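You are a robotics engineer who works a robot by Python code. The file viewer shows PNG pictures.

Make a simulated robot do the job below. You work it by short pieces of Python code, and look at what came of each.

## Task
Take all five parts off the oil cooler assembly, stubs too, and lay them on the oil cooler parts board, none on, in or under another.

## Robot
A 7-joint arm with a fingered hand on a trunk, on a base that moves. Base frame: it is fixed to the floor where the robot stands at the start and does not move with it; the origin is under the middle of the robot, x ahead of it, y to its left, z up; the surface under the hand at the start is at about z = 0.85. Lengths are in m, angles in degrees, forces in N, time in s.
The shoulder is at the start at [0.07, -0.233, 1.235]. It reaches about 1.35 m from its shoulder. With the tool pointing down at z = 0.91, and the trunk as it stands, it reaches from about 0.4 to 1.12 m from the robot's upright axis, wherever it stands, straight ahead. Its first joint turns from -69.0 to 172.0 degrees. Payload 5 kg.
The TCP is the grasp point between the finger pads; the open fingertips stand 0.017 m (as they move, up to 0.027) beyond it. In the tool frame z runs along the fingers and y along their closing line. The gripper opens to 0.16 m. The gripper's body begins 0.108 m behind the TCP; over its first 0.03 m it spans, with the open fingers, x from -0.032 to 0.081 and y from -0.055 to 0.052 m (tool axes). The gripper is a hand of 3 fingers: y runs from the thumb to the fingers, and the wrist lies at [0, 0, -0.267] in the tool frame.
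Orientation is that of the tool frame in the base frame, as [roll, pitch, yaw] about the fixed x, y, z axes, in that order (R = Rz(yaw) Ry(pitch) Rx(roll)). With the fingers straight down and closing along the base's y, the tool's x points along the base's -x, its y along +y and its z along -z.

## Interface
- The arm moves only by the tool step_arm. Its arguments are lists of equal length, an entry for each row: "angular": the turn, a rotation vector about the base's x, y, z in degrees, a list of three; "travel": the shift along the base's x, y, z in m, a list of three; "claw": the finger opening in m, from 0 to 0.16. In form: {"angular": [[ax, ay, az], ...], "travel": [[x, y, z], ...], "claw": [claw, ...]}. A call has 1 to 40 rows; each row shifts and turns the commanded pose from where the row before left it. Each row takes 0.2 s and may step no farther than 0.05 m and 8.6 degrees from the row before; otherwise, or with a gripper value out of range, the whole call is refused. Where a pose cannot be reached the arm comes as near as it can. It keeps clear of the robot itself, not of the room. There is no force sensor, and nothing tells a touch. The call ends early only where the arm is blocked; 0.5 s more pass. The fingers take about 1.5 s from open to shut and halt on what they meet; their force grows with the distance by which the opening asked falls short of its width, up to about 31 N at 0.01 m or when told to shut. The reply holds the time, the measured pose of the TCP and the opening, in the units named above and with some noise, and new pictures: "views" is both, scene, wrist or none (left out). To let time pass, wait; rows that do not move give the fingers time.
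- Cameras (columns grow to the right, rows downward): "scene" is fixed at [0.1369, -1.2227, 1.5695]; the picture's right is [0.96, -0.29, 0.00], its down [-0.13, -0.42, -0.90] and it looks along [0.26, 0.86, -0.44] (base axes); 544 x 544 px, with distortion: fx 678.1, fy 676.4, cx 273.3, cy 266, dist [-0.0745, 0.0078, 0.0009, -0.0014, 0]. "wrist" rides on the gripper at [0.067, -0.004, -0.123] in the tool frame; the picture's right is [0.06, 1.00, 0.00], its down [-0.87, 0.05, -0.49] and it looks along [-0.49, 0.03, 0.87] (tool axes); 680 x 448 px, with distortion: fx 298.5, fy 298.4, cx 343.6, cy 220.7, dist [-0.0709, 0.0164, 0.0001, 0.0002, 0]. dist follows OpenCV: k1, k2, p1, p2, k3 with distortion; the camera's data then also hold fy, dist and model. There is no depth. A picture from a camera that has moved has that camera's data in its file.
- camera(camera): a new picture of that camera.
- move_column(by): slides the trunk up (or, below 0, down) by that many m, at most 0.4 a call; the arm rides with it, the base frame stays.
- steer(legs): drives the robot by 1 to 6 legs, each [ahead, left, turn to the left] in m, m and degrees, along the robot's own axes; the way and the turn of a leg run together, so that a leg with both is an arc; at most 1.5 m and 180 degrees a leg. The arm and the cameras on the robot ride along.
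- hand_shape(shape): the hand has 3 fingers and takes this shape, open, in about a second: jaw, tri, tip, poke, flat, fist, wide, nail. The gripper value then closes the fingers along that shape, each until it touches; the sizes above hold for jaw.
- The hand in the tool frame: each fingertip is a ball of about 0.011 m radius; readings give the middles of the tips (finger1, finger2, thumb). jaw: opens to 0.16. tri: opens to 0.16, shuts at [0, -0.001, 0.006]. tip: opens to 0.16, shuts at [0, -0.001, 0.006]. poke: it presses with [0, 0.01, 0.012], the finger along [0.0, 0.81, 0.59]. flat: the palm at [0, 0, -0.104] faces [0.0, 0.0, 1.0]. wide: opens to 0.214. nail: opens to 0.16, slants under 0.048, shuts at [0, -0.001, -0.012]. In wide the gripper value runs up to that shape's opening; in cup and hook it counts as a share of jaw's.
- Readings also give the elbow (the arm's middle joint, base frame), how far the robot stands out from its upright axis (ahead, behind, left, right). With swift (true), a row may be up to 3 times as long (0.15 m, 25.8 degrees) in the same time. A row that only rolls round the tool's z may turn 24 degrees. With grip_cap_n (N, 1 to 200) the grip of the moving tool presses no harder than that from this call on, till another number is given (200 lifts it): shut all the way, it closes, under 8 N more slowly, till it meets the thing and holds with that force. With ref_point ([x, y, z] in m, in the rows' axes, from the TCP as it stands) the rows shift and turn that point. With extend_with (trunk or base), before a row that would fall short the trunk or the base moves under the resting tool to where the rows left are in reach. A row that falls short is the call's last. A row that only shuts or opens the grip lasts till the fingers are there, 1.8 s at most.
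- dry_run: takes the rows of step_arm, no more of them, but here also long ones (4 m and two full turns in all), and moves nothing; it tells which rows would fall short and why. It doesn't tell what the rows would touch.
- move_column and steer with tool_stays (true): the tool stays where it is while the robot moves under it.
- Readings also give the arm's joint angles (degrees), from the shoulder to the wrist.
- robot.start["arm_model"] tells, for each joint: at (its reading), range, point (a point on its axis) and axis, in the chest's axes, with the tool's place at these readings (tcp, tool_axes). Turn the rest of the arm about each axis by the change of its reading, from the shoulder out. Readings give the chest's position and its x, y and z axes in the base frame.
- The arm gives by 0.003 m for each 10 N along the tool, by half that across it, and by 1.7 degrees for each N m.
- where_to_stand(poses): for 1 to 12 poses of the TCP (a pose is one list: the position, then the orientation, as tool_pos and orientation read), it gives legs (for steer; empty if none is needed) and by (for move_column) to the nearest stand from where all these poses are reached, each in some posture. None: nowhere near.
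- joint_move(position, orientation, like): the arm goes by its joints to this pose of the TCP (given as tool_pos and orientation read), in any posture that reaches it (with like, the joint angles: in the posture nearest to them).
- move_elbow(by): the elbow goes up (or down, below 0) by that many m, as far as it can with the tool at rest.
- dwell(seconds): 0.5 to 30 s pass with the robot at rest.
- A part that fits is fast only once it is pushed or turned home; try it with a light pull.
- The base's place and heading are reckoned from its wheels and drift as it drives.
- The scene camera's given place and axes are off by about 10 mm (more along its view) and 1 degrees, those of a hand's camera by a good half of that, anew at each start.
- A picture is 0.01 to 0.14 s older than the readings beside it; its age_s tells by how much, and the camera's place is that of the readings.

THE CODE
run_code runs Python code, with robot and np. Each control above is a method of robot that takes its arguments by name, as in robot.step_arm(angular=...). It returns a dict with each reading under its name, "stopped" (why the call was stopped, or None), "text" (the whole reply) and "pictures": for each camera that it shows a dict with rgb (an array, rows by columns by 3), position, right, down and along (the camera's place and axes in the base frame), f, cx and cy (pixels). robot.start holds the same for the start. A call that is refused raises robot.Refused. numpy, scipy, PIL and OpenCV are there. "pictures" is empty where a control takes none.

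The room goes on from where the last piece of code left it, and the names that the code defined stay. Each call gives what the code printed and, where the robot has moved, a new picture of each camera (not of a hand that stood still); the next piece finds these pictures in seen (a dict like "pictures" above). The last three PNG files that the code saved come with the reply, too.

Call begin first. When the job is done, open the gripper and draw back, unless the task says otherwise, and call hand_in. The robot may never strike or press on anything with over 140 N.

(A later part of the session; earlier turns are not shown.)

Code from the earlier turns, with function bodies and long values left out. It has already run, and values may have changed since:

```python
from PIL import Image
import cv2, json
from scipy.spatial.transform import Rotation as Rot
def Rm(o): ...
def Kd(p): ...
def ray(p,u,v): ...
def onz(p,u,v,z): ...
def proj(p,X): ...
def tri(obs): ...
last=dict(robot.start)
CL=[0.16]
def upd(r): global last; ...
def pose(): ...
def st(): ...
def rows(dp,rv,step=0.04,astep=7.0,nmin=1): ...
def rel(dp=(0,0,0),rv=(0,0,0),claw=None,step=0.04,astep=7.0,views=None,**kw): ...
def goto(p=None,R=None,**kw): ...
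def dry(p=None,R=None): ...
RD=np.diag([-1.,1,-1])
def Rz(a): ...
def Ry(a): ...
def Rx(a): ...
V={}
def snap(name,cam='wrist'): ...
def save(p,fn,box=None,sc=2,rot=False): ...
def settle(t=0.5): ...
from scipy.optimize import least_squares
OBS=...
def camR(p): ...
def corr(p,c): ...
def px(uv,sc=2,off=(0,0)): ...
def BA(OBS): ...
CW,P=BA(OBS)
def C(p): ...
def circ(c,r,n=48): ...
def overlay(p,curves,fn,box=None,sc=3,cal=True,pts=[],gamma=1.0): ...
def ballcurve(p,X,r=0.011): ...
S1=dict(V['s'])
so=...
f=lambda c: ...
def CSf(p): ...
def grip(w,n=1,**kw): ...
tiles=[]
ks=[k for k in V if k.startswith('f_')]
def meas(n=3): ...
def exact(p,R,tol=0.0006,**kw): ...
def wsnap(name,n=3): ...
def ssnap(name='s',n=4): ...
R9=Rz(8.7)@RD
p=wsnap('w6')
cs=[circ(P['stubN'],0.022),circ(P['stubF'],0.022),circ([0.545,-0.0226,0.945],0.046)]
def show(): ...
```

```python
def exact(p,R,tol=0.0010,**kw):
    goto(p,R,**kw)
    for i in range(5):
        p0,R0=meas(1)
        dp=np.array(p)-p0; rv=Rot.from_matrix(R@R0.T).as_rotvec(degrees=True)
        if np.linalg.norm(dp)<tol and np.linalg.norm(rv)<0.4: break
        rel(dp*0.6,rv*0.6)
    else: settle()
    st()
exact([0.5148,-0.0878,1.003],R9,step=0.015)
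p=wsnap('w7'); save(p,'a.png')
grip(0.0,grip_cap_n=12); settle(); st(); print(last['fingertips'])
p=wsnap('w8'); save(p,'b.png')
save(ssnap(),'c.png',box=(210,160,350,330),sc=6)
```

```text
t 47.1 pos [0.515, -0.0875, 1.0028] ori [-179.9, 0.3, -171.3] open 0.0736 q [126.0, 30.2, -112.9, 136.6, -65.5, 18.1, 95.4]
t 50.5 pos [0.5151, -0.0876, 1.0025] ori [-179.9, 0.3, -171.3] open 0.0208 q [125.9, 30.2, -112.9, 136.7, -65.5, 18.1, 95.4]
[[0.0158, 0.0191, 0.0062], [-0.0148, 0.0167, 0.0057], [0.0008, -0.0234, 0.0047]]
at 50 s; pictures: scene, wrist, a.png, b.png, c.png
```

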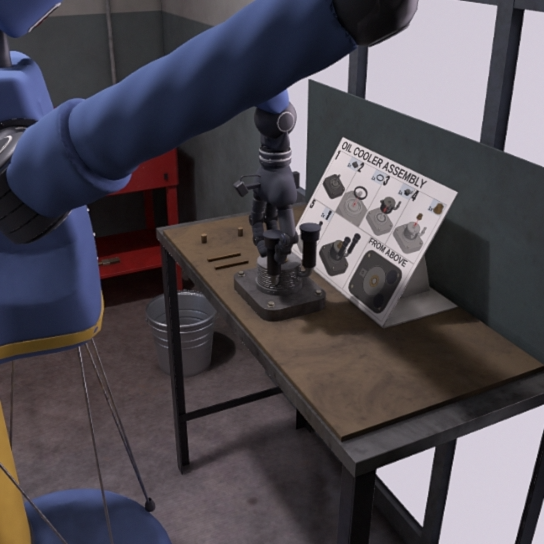

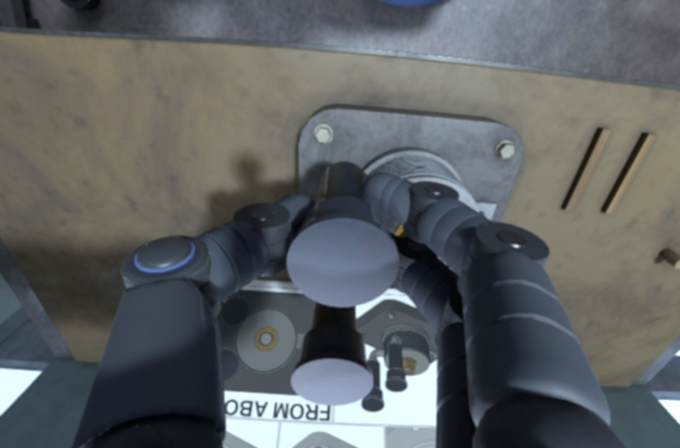

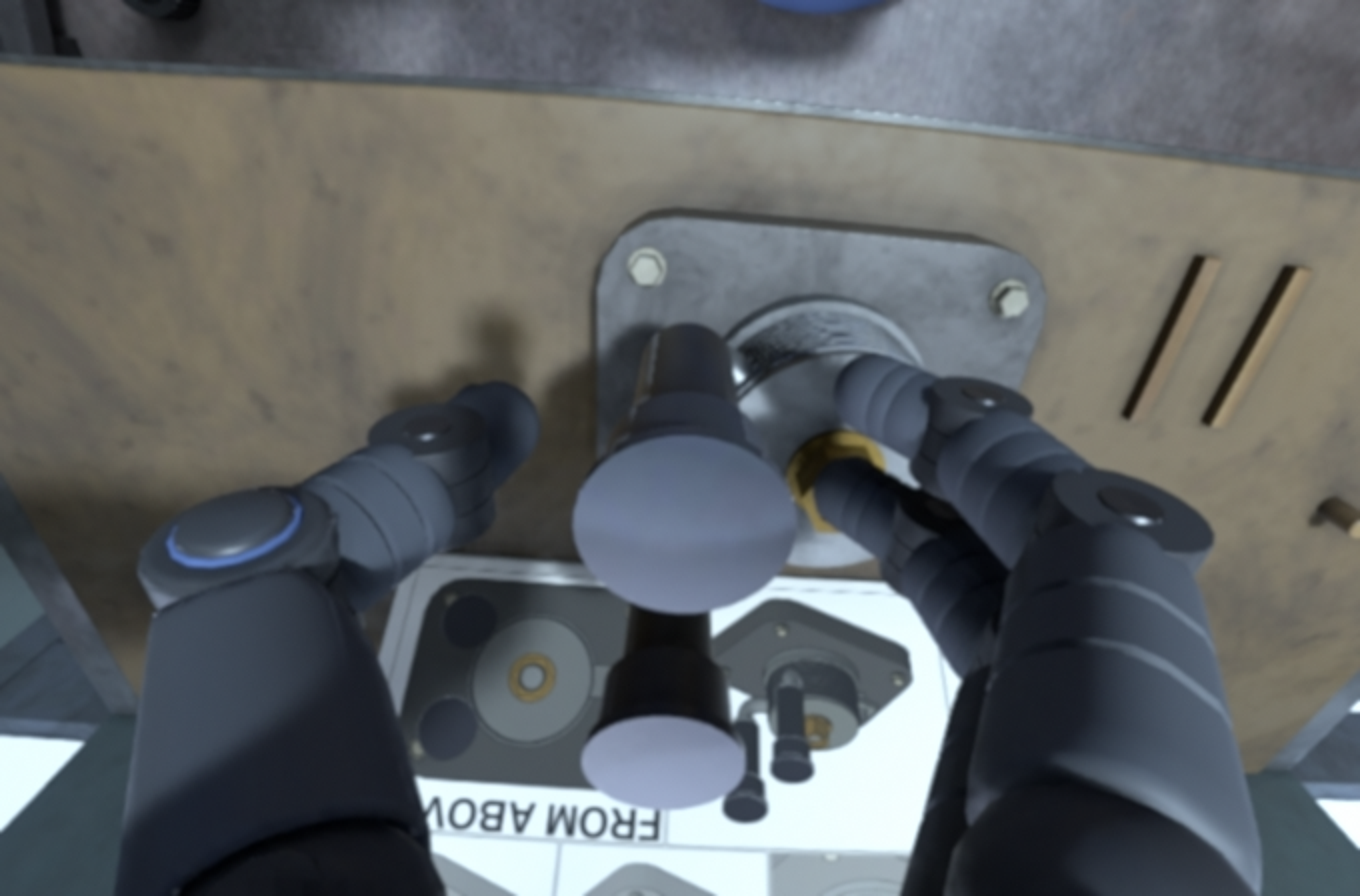

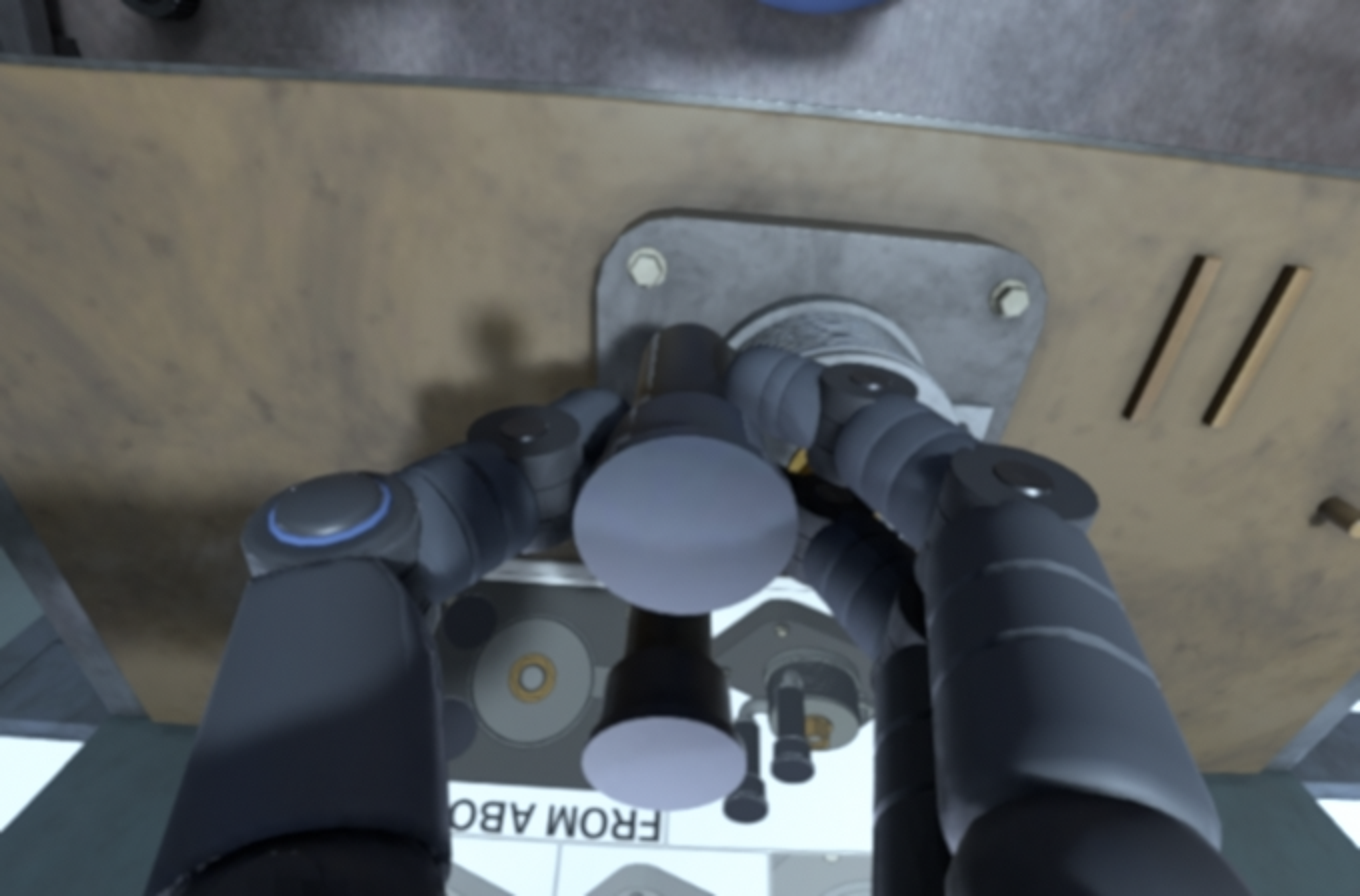

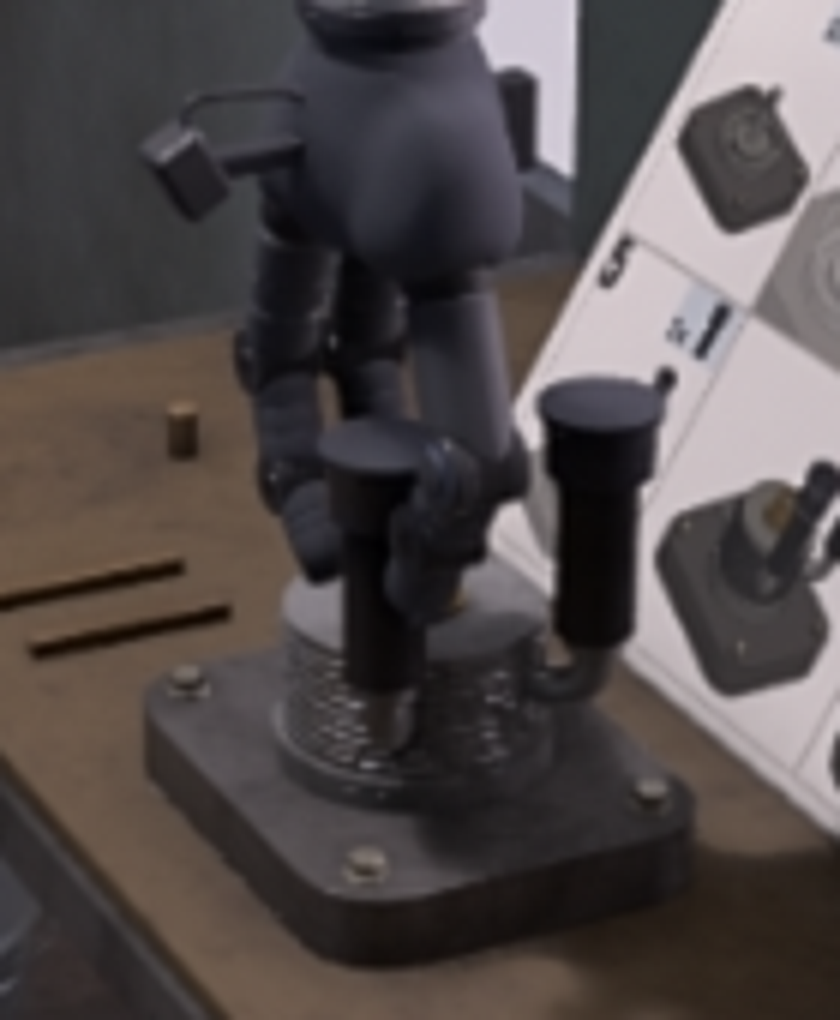

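```python
grip(0.0,grip_cap_n=200); settle(); st(); print(last['fingertips'])
p0,_=pose(); tot=0
for i in range(6):
    rel([0,0,0.003]); tot+=0.003; settle()
    print(round(tot,4),np.array(last['tool_pos'])-p0,last['orientation'],last['opening'],last['fingertips'])
    if tot-(last['tool_pos'][2]-p0[2])>0.011: break
p=wsnap('w9'); save(p,'b.png')
save(ssnap(),'c.png',box=(210,160,350,330),sc=6)
```

```text
t 51.6 pos [0.5151, -0.0878, 1.0023] ori [180.0, 0.3, -171.3] open 0.0192 q [125.9, 30.3, -112.9, 136.7, -65.5, 18.1, 95.4]
[[0.0158, 0.0191, 0.0062], [-0.0145, 0.0156, 0.0061], [0.0003, -0.0218, 0.0029]]
0.003 [-0.0001  0.0003  0.0008] [180.0, 0.3, -171.3] 0.0181 [[0.0149, 0.0176, 0.0062], [-0.015, 0.0151, 0.0063], [0.0003, -0.0218, 0.0029]]
0.006 [-0.0022 -0.0002  0.0064] [-179.9, 0.3, -171.3] 0.0185 [[0.0149, 0.0176, 0.0062], [-0.015, 0.0151, 0.0063], [0.0003, -0.0218, 0.0029]]
0.009 [-0.0013  0.0018  0.0093] [-179.9, 0.3, -171.3] 0.0185 [[0.0149, 0.0176, 0.0062], [-0.015, 0.0151, 0.0063], [0.0003, -0.0218, 0.0029]]
0.012 [0.0004 0.001  0.0132] [-179.9, 0.4, -171.3] 0.0172 [[0.015, 0.021, 0.007], [-0.0148, 0.0052, 0.0025], [-0.0004, -0.0213, 0.0038]]
0.015 [0.0001 0.0026 0.0144] [-179.9, 0.4, -171.3] 0.0163 [[0.015, 0.021, 0.007], [-0.014, 0.0048, 0.0037], [-0.0004, -0.0213, 0.0038]]
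0.018 [0.     0.0002 0.02  ] [-179.9, 0.3, -171.4] 0.0164 [[0.0147, 0.0219, 0.0067], [-0.015, 0.0094, 0.0043], [0.0006, -0.0206, 0.0036]]
at 58 s; pictures: scene, wrist, b.png, c.png
```

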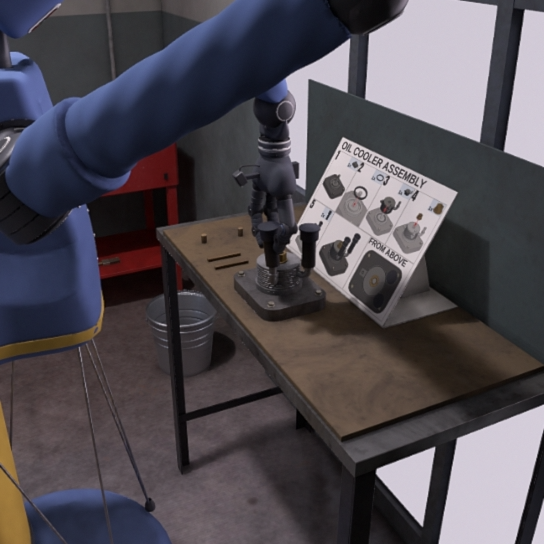

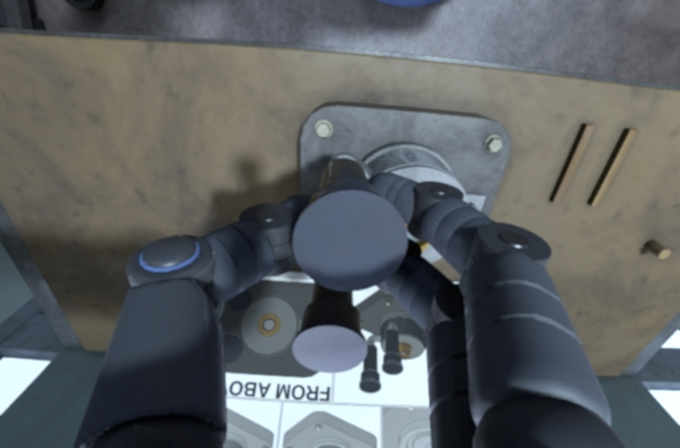

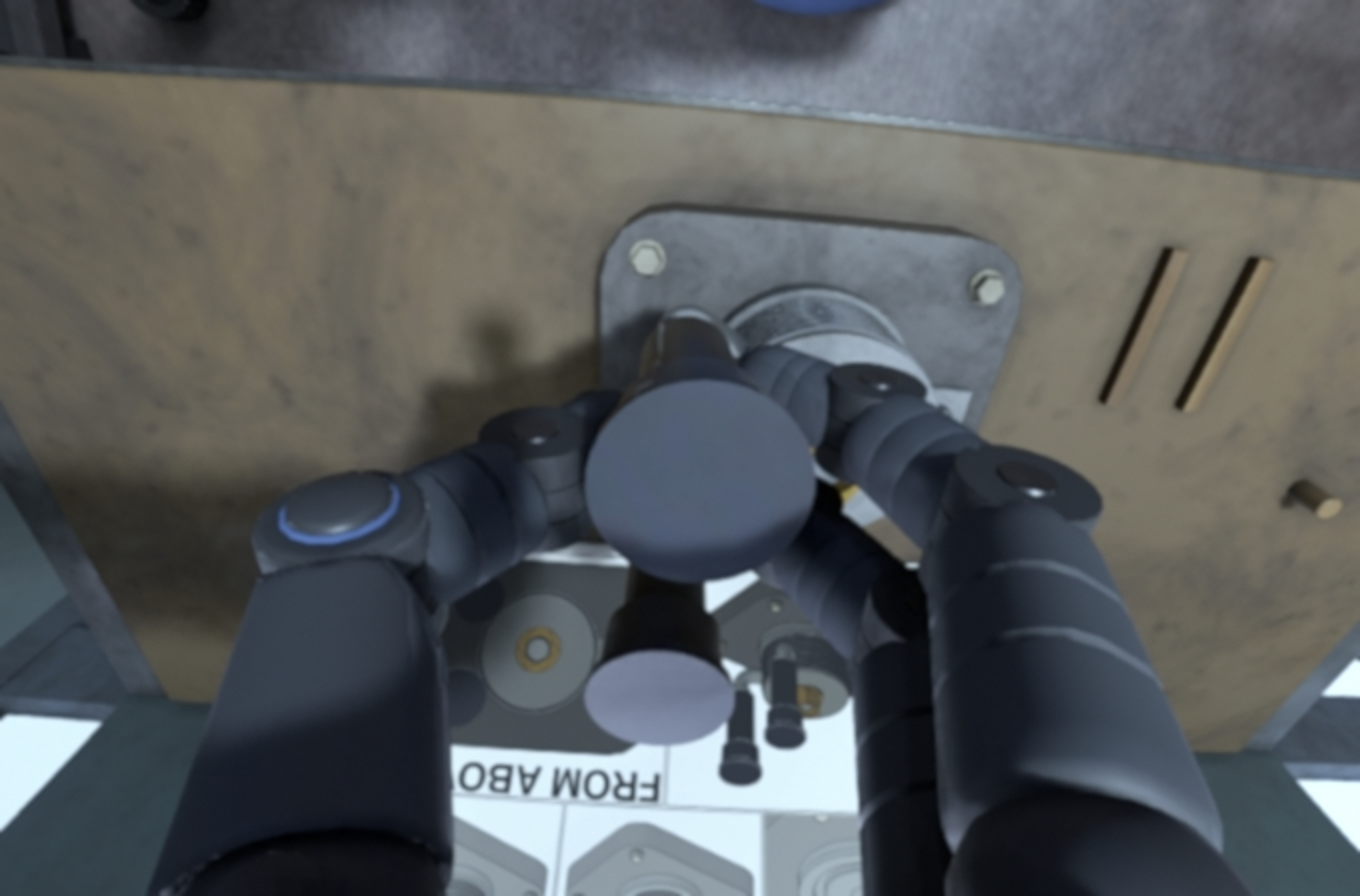

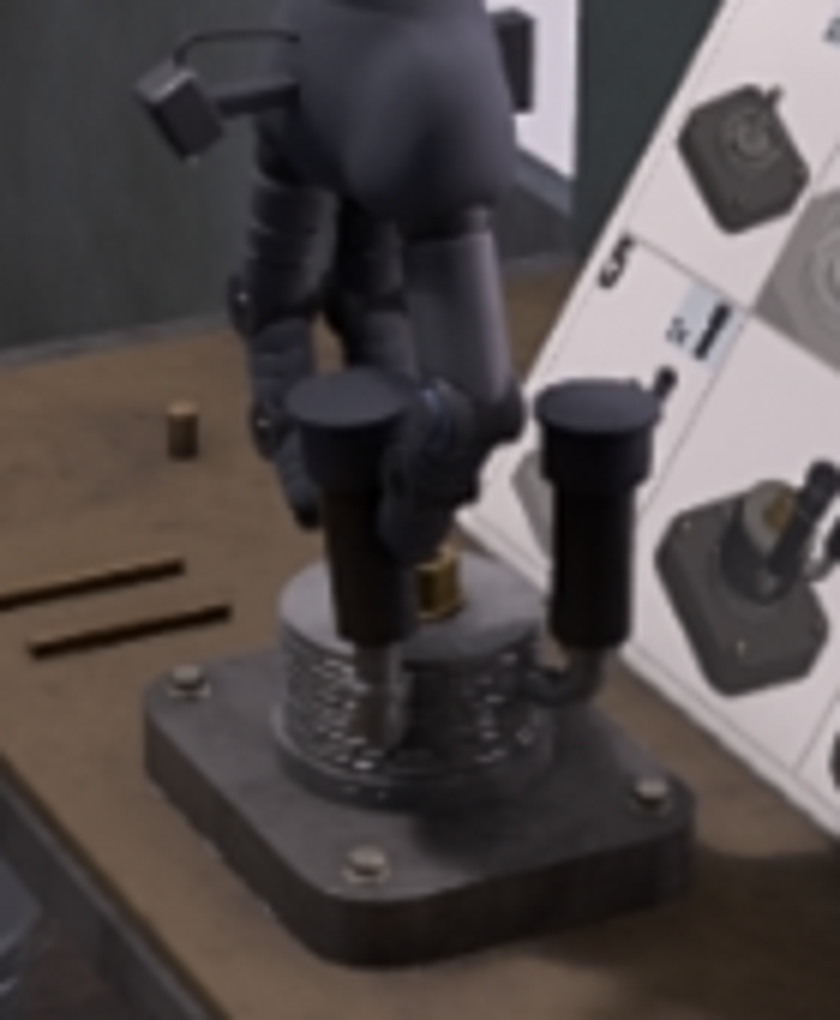

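```python
grip(0.0,grip_cap_n=8); print(last['opening'],last['fingertips'])
rel([0.005,0,-0.002]); settle(); st(); print(last['fingertips'])
rel([0.001,0,-0.009],step=0.003); settle(); st(); print(last['fingertips'])
save(ssnap(),'a.png',box=(210,160,350,330),sc=6)
grip(0.03); grip(0.07); settle(); st()
p=wsnap('w10'); save(p,'b.png')
save(ssnap(),'c.png',box=(210,160,350,330),sc=6)
```

```text
0.0198 [[0.015, 0.0213, 0.0072], [-0.0156, 0.0123, 0.0055], [0.0001, -0.0221, 0.0035]]
t 59.8 pos [0.5191, -0.0871, 1.0197] ori [180.0, 0.2, -171.3] open 0.0191 q [127.5, 30.5, -112.4, 135.8, -65.8, 20.4, 94.6]
[[0.015, 0.0213, 0.0072], [-0.015, 0.0137, 0.0045], [-0.0005, -0.0246, 0.0056]]
t 61.6 pos [0.5199, -0.086, 1.0134] ori [180.0, 0.2, -171.3] open 0.0194 q [126.7, 30.2, -112.7, 135.7, -65.7, 19.5, 94.7]
[[0.0155, 0.0203, 0.0062], [-0.0142, 0.0115, 0.0052], [0.0002, -0.0232, 0.0052]]
t 64.5 pos [0.5209, -0.0863, 1.0086] ori [-179.9, 0.3, -171.3] open 0.0688 q [126.6, 30.2, -112.7, 135.8, -65.7, 19.2, 94.8]
at 64 s; pictures: scene, wrist, a.png, b.png, c.png
```

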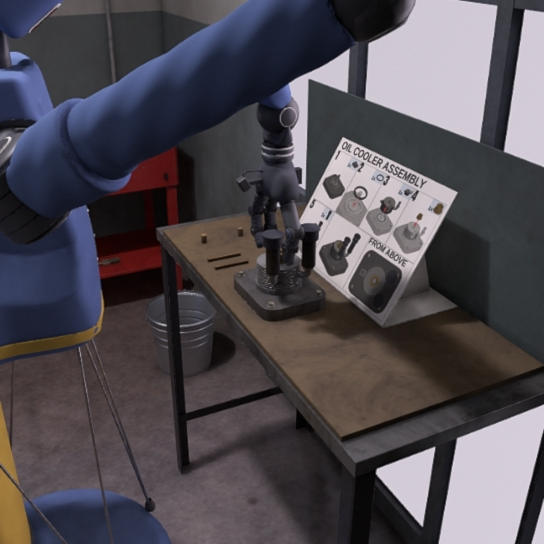

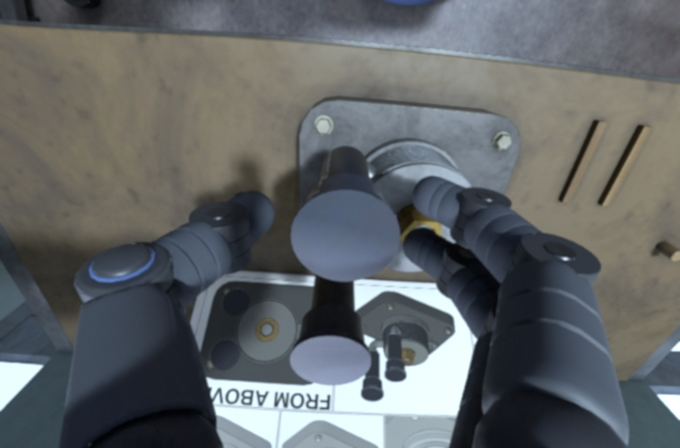

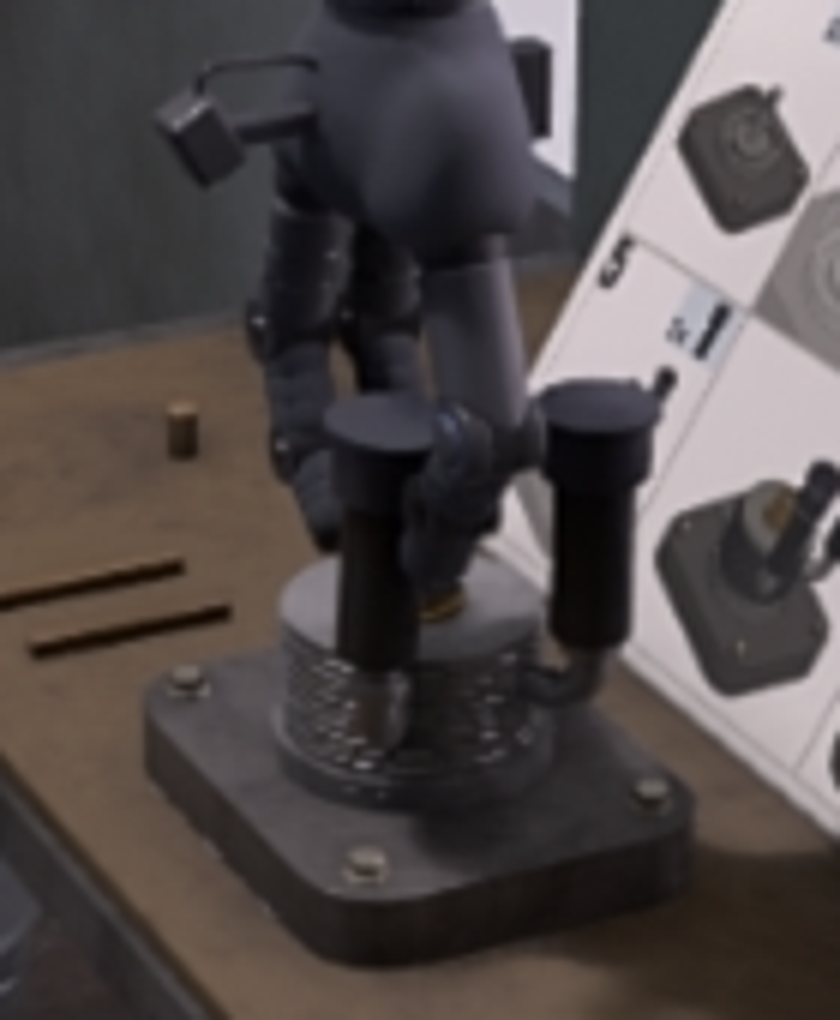

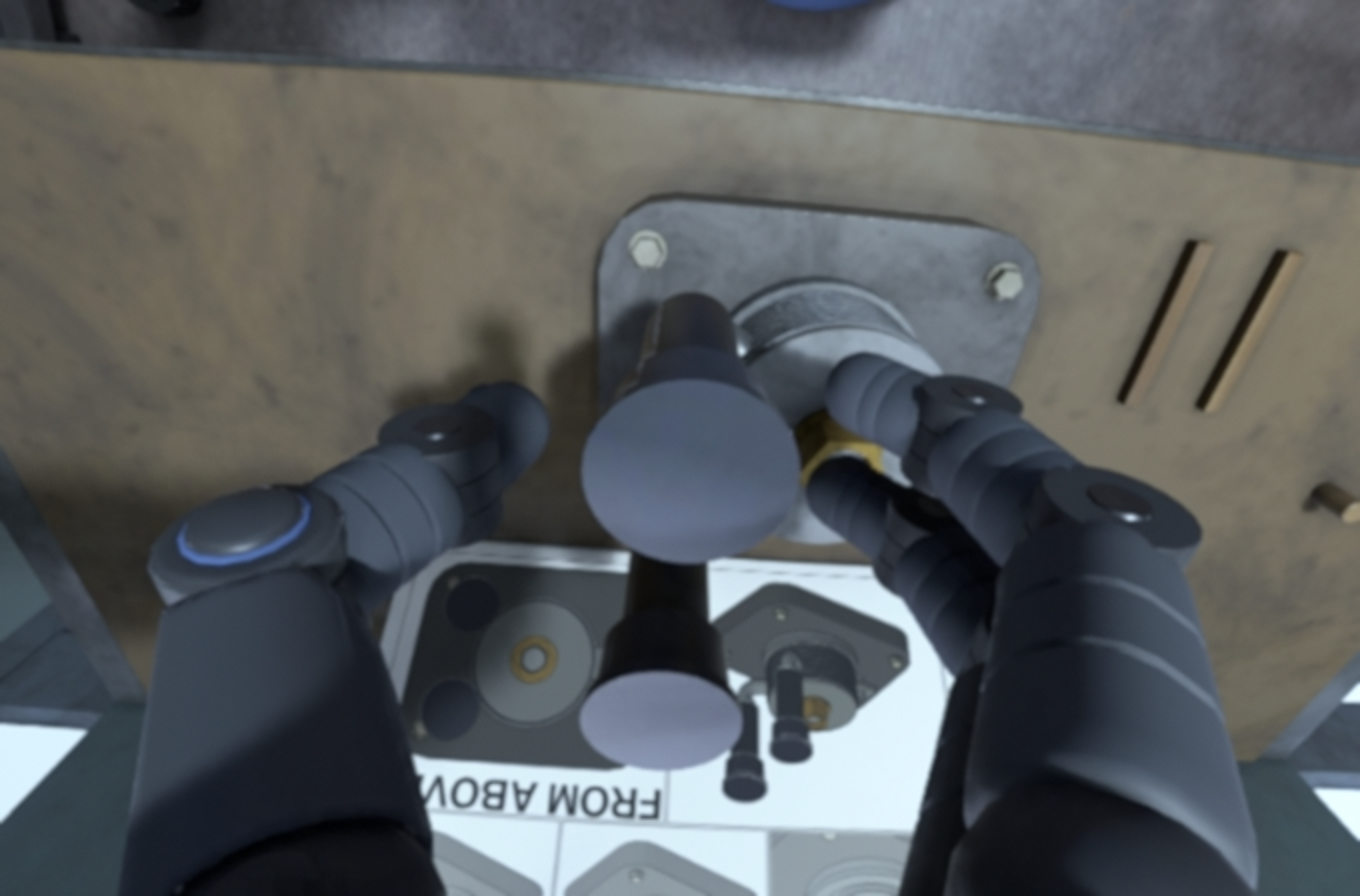

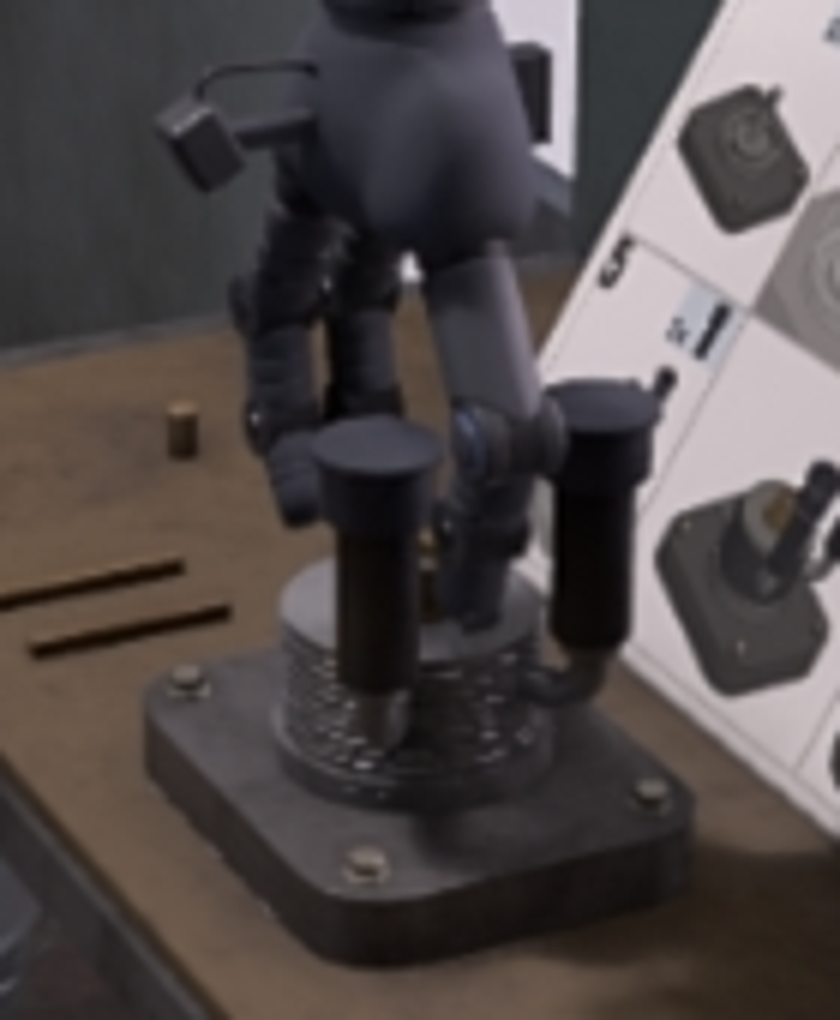

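```python
from scipy.ndimage import gaussian_filter, map_coordinates
from scipy.optimize import minimize
def fitcirc(ps,c,r,free=(0,1),rng=0.004,arc=(0,360),sig=1.0,verbose=True):
    """fit a level circle to edges; params x,y,z,r"""
    if isinstance(ps,dict): ps=[ps]
    G=[]
    for p in ps:
        im=np.log(p['rgb'].astype(float)+15)
        G.append((C(p),[(gaussian_filter(im[...,k],sig,order=(0,1)),gaussian_filter(im[...,k],sig,order=(1,0))) for k in range(3)]))
    a=np.radians(np.linspace(arc[0],arc[1],90,endpoint=False))
    x0=np.r_[c,r]
    def sc(d):
        x=x0.copy(); x[list(free)]+=d; tot=0
        for q,g in G:
            f=lambda a:proj(q,x[:3]+x[3]*np.stack([np.cos(a),np.sin(a),0*a],1))
            uv=f(a); t=f(a+0.01)-uv; t/=np.linalg.norm(t,axis=1)[:,None]
            m=0
            for gx,gy in g:
                m=m+(map_coordinates(gx,[uv[:,1],uv[:,0]],order=1)*t[:,1]-map_coordinates(gy,[uv[:,1],uv[:,0]],order=1)*t[:,0])**2
            tot+=np.mean(m**0.25)
        return -tot
    rs=np.random.RandomState(0)
    cand=[np.zeros(len(free))]+list(rs.uniform(-rng,rng,(150,len(free))))
    cand.sort(key=sc); best=None
    for d in cand[:3]:
        o=minimize(lambda d:sc(d/1000),d*1000,method='Nelder-Mead',options=dict(xatol=0.02,fatol=1e-5,initial_simplex=np.vstack([d*1000,d*1000+0.5*np.eye(len(d))])))
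        if best is None or o.fun<best.fun: best=o
    x=x0.copy(); x[list(free)]+=best.x/1000
    if verbose: print('circle',x,round(-best.fun,3))
    return x
for ks in (['w2','w4','w5','w6','w7'],):
    fitcirc([V[k] for k in ks],P['stubN'],0.022,free=(0,1,2,3),rng=0.002)
    fitcirc([V[k] for k in ks],P['stubF'],0.022,free=(0,1,2,3),rng=0.002)
for k in ['w6','w7','w10']:
    fitcirc(V[k],P['stubN'],0.022,free=(0,1,2)); fitcirc(V[k],P['stubF'],0.022,free=(0,1,2))
```

```text
circle [ 0.516  -0.0866  1.0344  0.0218] 1.903
circle [ 0.595  -0.0743  1.0335  0.0222] 2.278
circle [ 0.516  -0.0864  1.0333  0.022 ] 0.469
circle [ 0.596  -0.074   1.0309  0.022 ] 0.52
circle [ 0.5169 -0.0868  1.0336  0.022 ] 0.506
circle [ 0.5944 -0.0745  1.034   0.022 ] 0.576
circle [ 0.5148 -0.0866  1.0342  0.022 ] 0.5
circle [ 0.5937 -0.0764  1.034   0.022 ] 0.582
at 64 s; pictures: none, as the robot has not moved
```

```python
FT={'w5':[[0.015,0.0897,0.0067],[-0.015,0.0897,0.0067],[0,-0.0916,0.0053]],
'f_jaw_70':[[0.015,0.045,0.006],[-0.015,0.045,0.006],[0,-0.0456,0.005]],
'f_jaw_30':[[0.015,0.0228,0.005],[-0.015,0.0228,0.005],[0,-0.0229,0.0035]],
'w7':[[0.015,0.047,0.006],[-0.015,0.047,0.006],[0,-0.049,0.005]]}
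tl=[]
for k,ft in FT.items():
    p=V[k];tp,tR=p['tool']
    overlay(p,[ballcurve(p,tp+tR@np.array(f)) for f in ft],'t.png',box=(110,160,570,280),sc=3,gamma=0.6)
    tl.append(np.array(Image.open('t.png')))
Image.fromarray(np.vstack(tl)).save('a.png')
import os; os.remove('t.png')
```

```text
at 64 s; pictures: a.png
```

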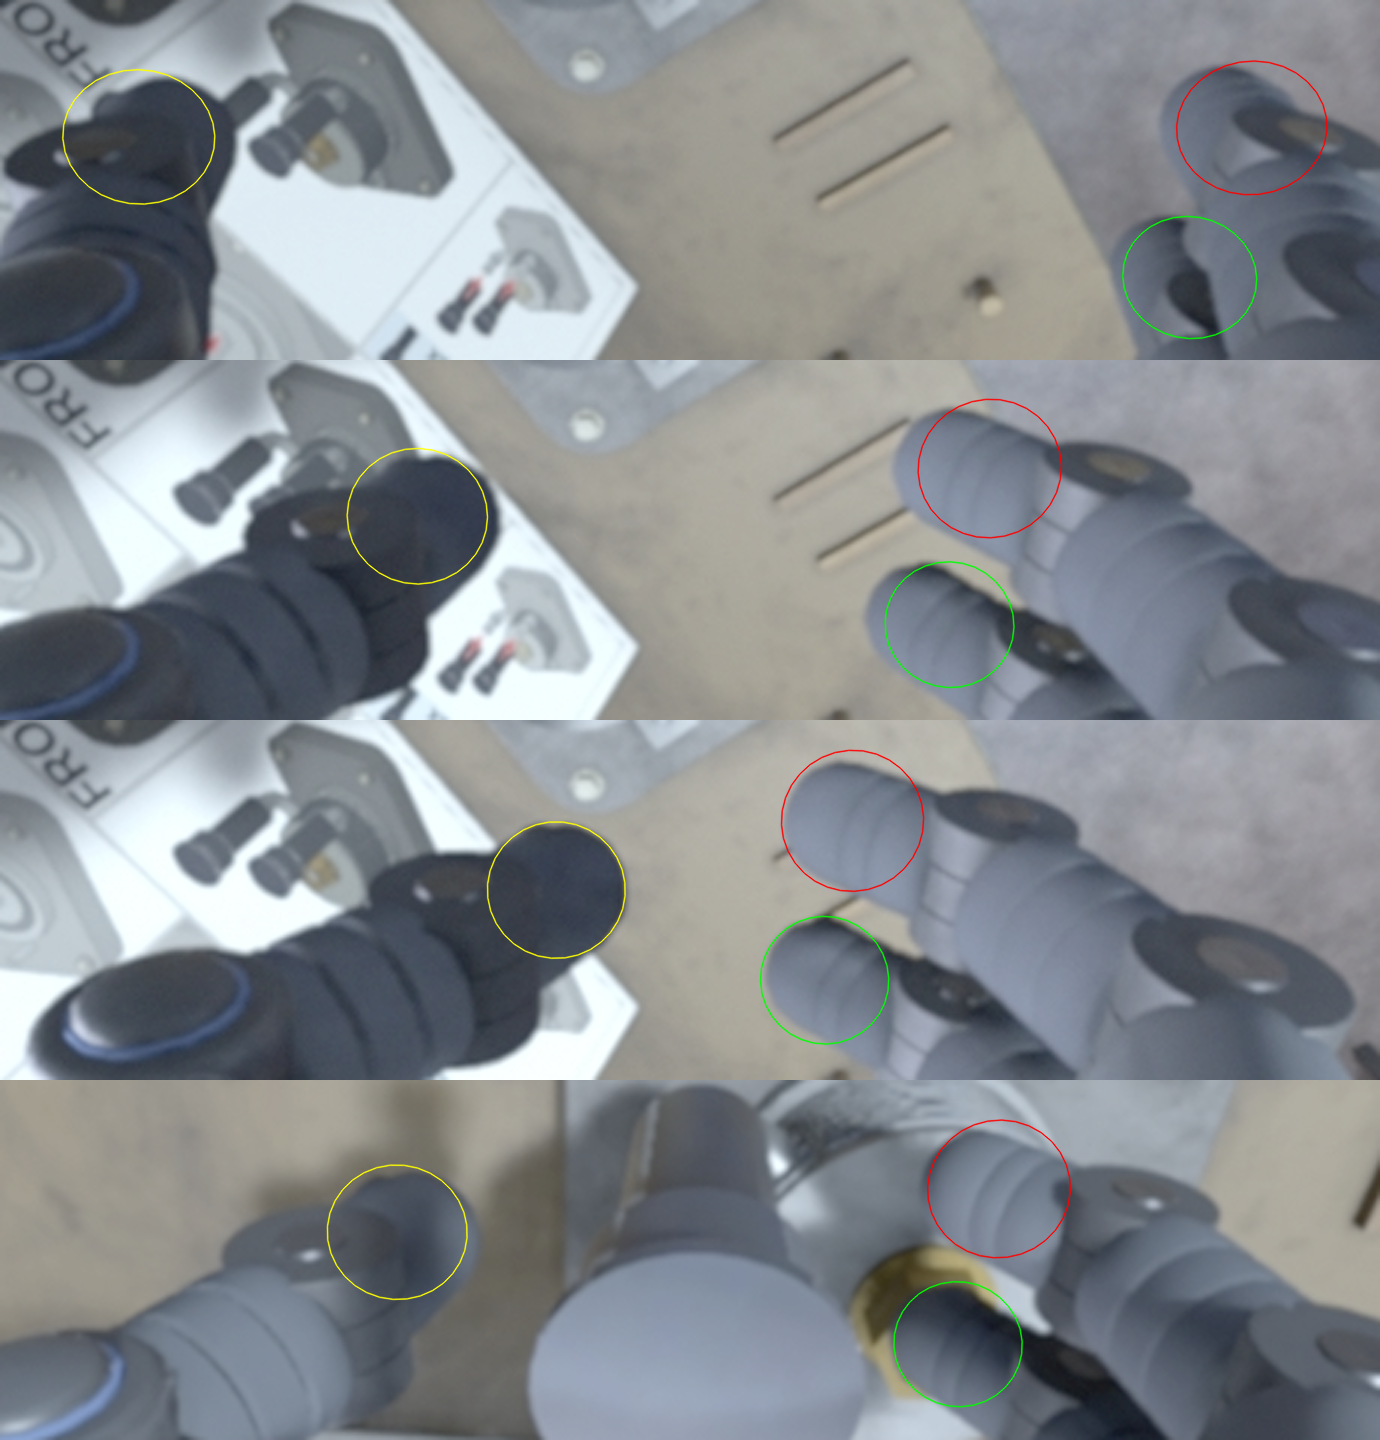

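```python
FE={'w5':[(1161,67),(1111,215),(236,77)],'f_jaw_30':[(785,42),(764,197),(627,104)],'w7':[(924,48),(890,203),(479,92)]}
OBS['w6']=dict(bC=(648,233),bA=(941,259),pegN=(1349,314),pegF=(1256,461),pipe=(802,404))
OBS['w7']=dict(bC=(647,267),bA=(1012,299))
def tipres(c,r):
    res=[]
    for k,es in FE.items():
        q=corr(V[k],c);tp,tR=V[k]['tool']
        for i,(f,e) in enumerate(zip(FT[k],es)):
            X=tp+tR@np.array(f); d=X-q['position']; d/=np.linalg.norm(d); a=np.cross(d,[0.3,0.1,1]);a/=np.linalg.norm(a);b=np.cross(d,a)
            t=np.linspace(0,2*np.pi,73); uv=proj(q,X+r*(np.outer(np.cos(t),a)+np.outer(np.sin(t),b)))
            u,v=px(e,3,(110,160))
            res+=[((uv[:,0].max() if i==2 else uv[:,0].min())-u)/1.5,(uv[:,1].min()-v)/1.5]
    return res
def BA2(OBS):
    names=sorted({n for o in OBS.values() for n in o})
    X0=np.array([tri([(V[v],*px(o[n])) for v,o in OBS.items() if n in o])[0] for n in names])
    vs=list(OBS)
    def f(x):
        c=x[:6];X=x[6:6+3*len(names)].reshape(-1,3);E=x[6+3*len(names):-1].reshape(-1,6);res=[]
        for j,(v,o) in enumerate(OBS.items()):
            q=corr(corr(V[v],c),E[j])
            ids=[names.index(n) for n in o]
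            res+=list(((proj(q,X[ids])-np.array([px(o[n]) for n in o]))/0.6).ravel())
        res+=list(c[:3]/0.012)+list(c[3:]/0.006)+list((E[:,:3]/0.002).ravel())+list((E[:,3:]/0.0007).ravel())+tipres(c,x[-1])+[(x[-1]-0.0107)/0.0005]
        return np.array(res)
    so=least_squares(f,np.r_[np.zeros(6),X0.ravel(),np.zeros(6*len(vs)),0.011],loss='soft_l1',x_scale=0.01)
    x=so.x
    cov=np.linalg.inv(so.jac.T@so.jac)
    print('rms',np.sqrt(np.mean(so.fun**2)),'c',np.degrees(x[:3]),x[3:6],'sd',np.degrees(np.sqrt(np.diag(cov))[:3]),np.sqrt(np.diag(cov))[3:6],x[-1],np.round(tipres(x[:6],x[-1]),1))
    return x[:6],dict(zip(names,x[6:6+3*len(names)].reshape(-1,3)))
CW,P=BA2(OBS)
for n in P: print(n,P[n])
X=np.array([P[n] for n in so]);uv=np.array([px(so[n],4,(150,120)) for n in so])
f=lambda c:np.r_[((proj(corr(S1,c),X)-uv)/0.5).ravel(),c[:3]/0.02,c[3:]/0.012]
CS=least_squares(f,np.zeros(6),x_scale=0.01,loss='soft_l1').x
for k in ['w7','w10']:
    fitcirc(V[k],P['stubN'],0.022,free=(0,1,2)); fitcirc(V[k],P['stubF'],0.022,free=(0,1,2))
```

```text
rms 0.6209097323369093 c [-0.1925  0.2913 -0.6656] [-0.001  -0.0039 -0.0084] sd [0.1746 0.1688 0.181 ] [0.0006 0.0007 0.0013] 0.010553015908056717 [ 0.3 -0.1  0.2  0.  -0.4  0.  -0.4 -0.8 -0.2 -0.1  0.3  0.7 -0.2 -0.2
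  0.2 -0.3 -0.5 -0.2]
NL [0.3651 0.3996 0.864 ]
bA [0.479  0.0413 0.893 ]
bB [0.5871 0.0578 0.8939]
bC [ 0.5017 -0.107   0.892 ]
cardL [0.6365 0.201  0.8682]
cardR [ 0.6989 -0.2112  0.8686]
pegF [0.5485 0.3076 0.8832]
pegN [0.4499 0.2915 0.8852]
pin [0.5352 0.0376 0.911 ]
pipe [ 0.5444 -0.025   0.964 ]
r1f [0.5248 0.151  0.8685]
r1n [0.4431 0.1384 0.8683]
r2f [0.5177 0.1966 0.8697]
r2n [0.4364 0.1835 0.8691]
stubF [ 0.5933 -0.0753  1.0373]
stubN [ 0.5134 -0.0874  1.0375]
circle [ 0.5137 -0.0881  1.0395  0.022 ] 0.506
circle [ 0.5913 -0.0759  1.04    0.022 ] 0.577
circle [ 0.5117 -0.0879  1.04    0.022 ] 0.5
circle [ 0.5905 -0.0778  1.0401  0.022 ] 0.582
at 64 s; pictures: none, as the robot has not moved
```

```python
exact([0.5118,-0.0890,1.029],R9,step=0.015)
grip(0.04,grip_cap_n=200)
grip(0.026); settle(); st(); print(last['fingertips'])
p=wsnap('w11'); save(p,'a.png')
p0,_=pose(); tot=0
for i in range(3):
    rel([0,0,0.008],step=0.004); tot+=0.008; settle()
    print(round(tot,4),np.array(last['tool_pos'])-p0,last['orientation'],last['opening'],last['fingertips'])
    if tot-(last['tool_pos'][2]-p0[2])>0.006: break
p=wsnap('w12'); save(p,'b.png')
save(ssnap(),'c.png',box=(210,160,350,330),sc=6)
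```

```text
t 68.7 pos [0.5116, -0.0889, 1.0287] ori [180.0, 0.1, -171.3] open 0.0688 q [128.5, 30.9, -111.9, 136.8, -65.7, 21.4, 95.4]
t 71.4 pos [0.5116, -0.0888, 1.0285] ori [180.0, 0.1, -171.3] open 0.0322 q [128.5, 30.9, -111.9, 136.8, -65.6, 21.3, 95.4]
[[0.0148, 0.0259, 0.006], [-0.0148, 0.0284, 0.0054], [0.0, -0.0257, 0.0042]]
0.008 [-0.0005 -0.0007  0.0079] [180.0, 0.1, -171.3] 0.0322 [[0.0148, 0.0259, 0.006], [-0.0148, 0.0284, 0.0054], [0.0, -0.0257, 0.0042]]
0.016 [-0.0021 -0.0002  0.016 ] [-179.9, 0.1, -171.2] 0.0323 [[0.0148, 0.0259, 0.006], [-0.0148, 0.0284, 0.0054], [0.0, -0.0257, 0.0042]]
0.024 [-0.003   0.0004  0.0248] [-179.7, 0.0, -171.3] 0.0323 [[0.0148, 0.0259, 0.006], [-0.0148, 0.0284, 0.0054], [0.0, -0.0257, 0.0042]]
at 75 s; pictures: scene, wrist, a.png, b.png, c.png
```

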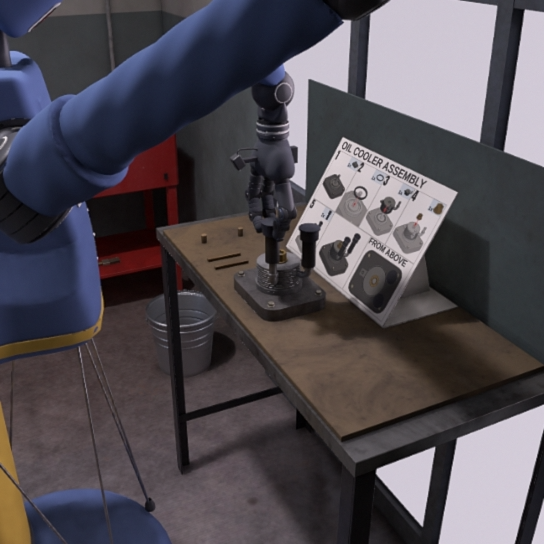

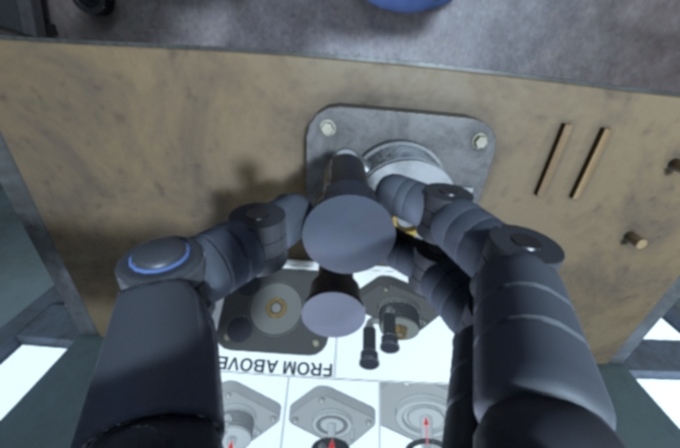

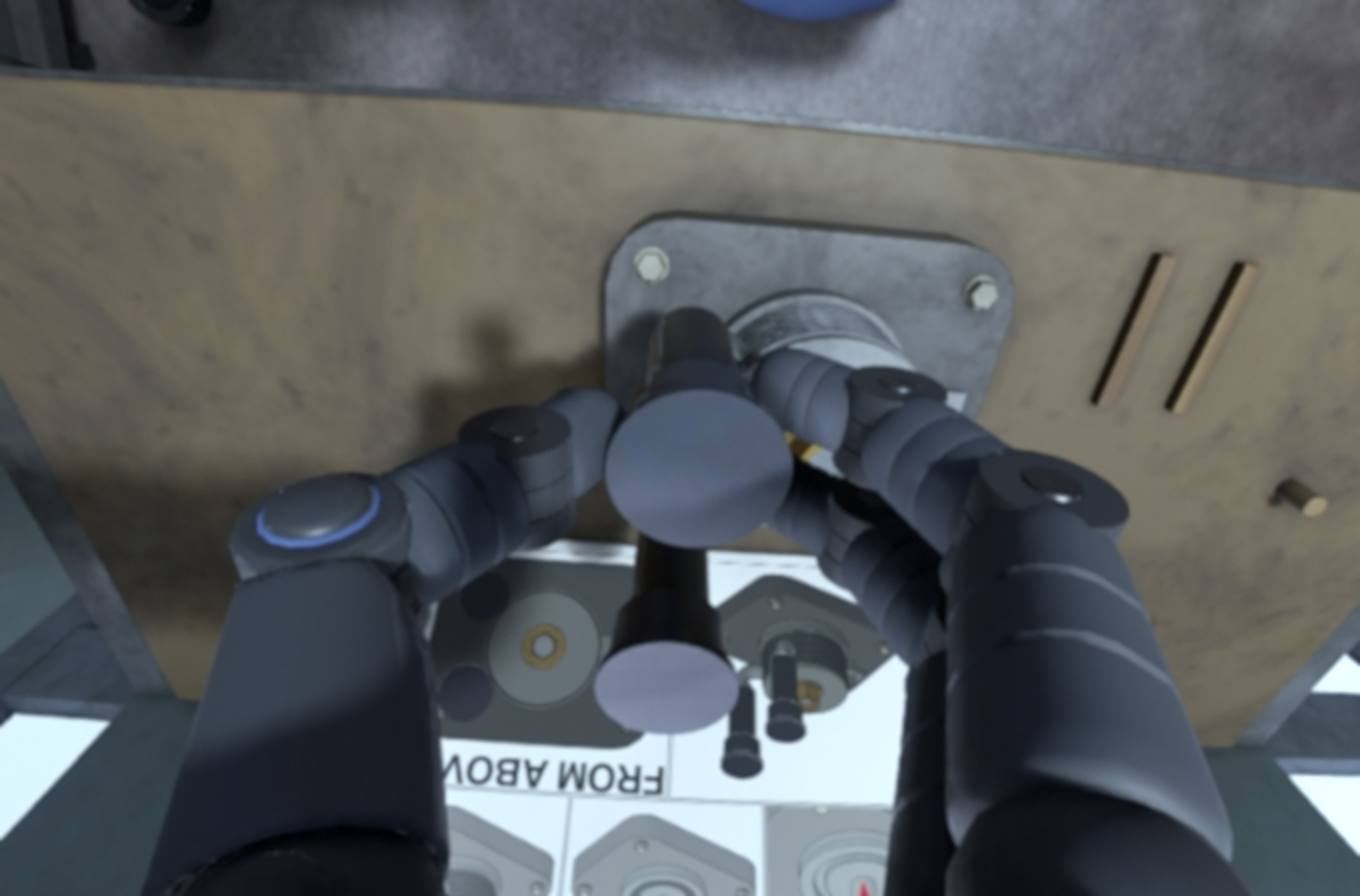

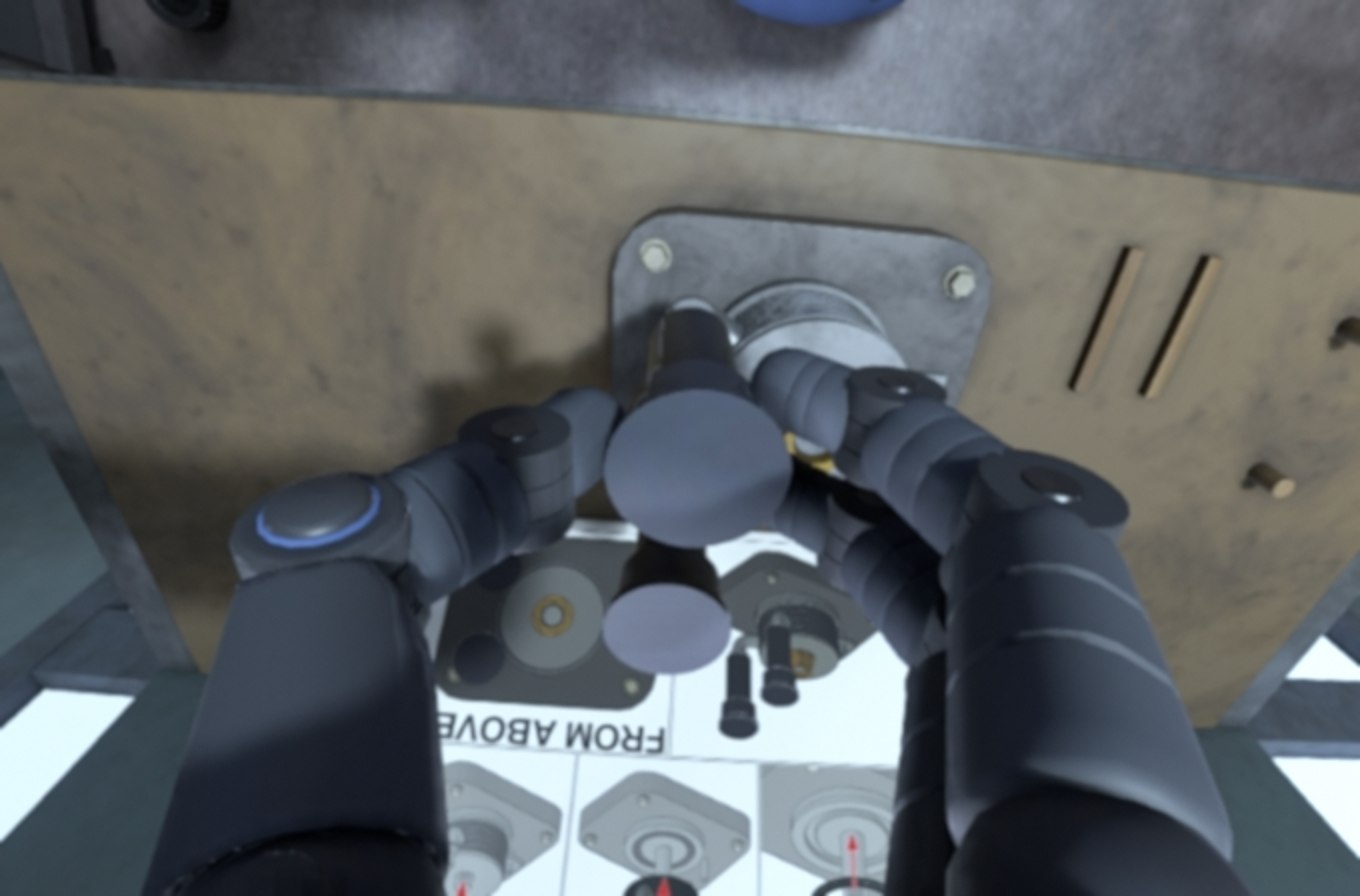

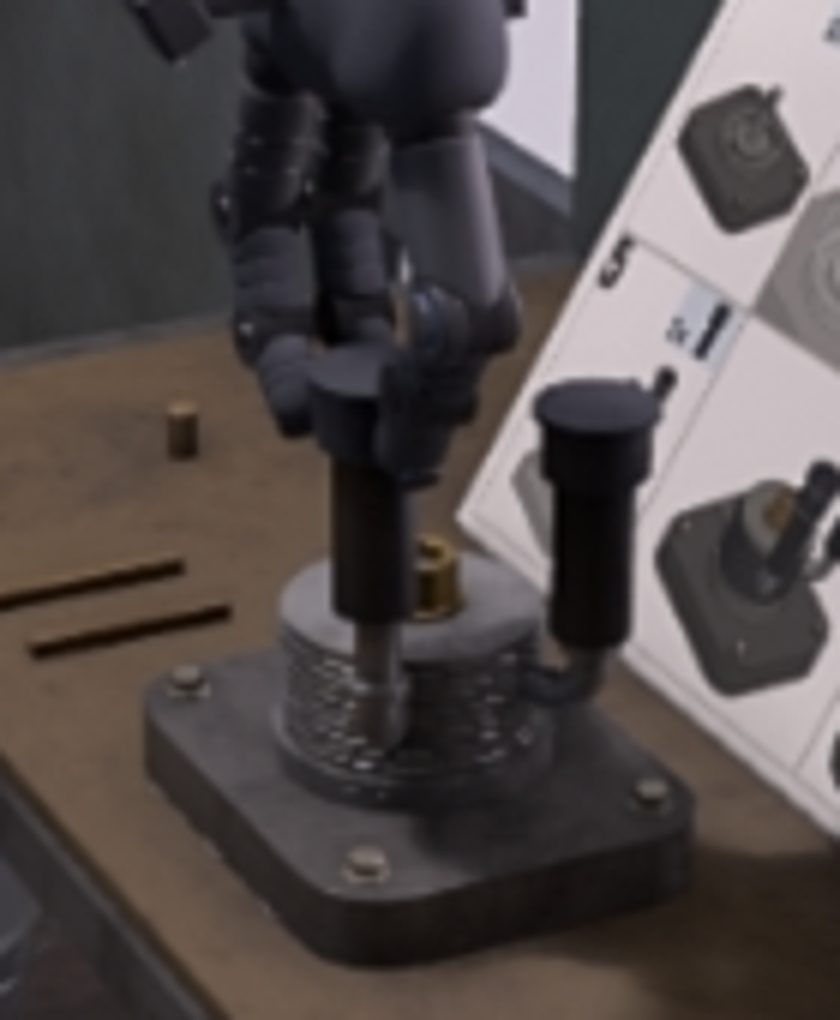

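```python
rel([0.002,-0.0005,0.010],step=0.004); settle(); st()
rel([0.0,0,0.045],step=0.006); settle(); st(); print(last['fingertips'])
p=wsnap('w13'); save(p,'b.png')
save(ssnap(),'c.png',box=(210,140,350,330),sc=6)
```

```text
t 76.6 pos [0.5131, -0.0906, 1.064] ori [-179.7, 0.0, -171.3] open 0.0323 q [131.7, 31.4, -110.6, 135.7, -66.7, 26.0, 94.4]
t 79.2 pos [0.5115, -0.0911, 1.1091] ori [-179.7, 0.0, -171.3] open 0.0323 q [135.2, 32.0, -108.7, 134.3, -68.1, 31.3, 93.2]
[[0.0148, 0.0259, 0.006], [-0.0148, 0.0284, 0.0054], [0.0, -0.0257, 0.0042]]
at 79 s; pictures: scene, wrist, b.png, c.png
```

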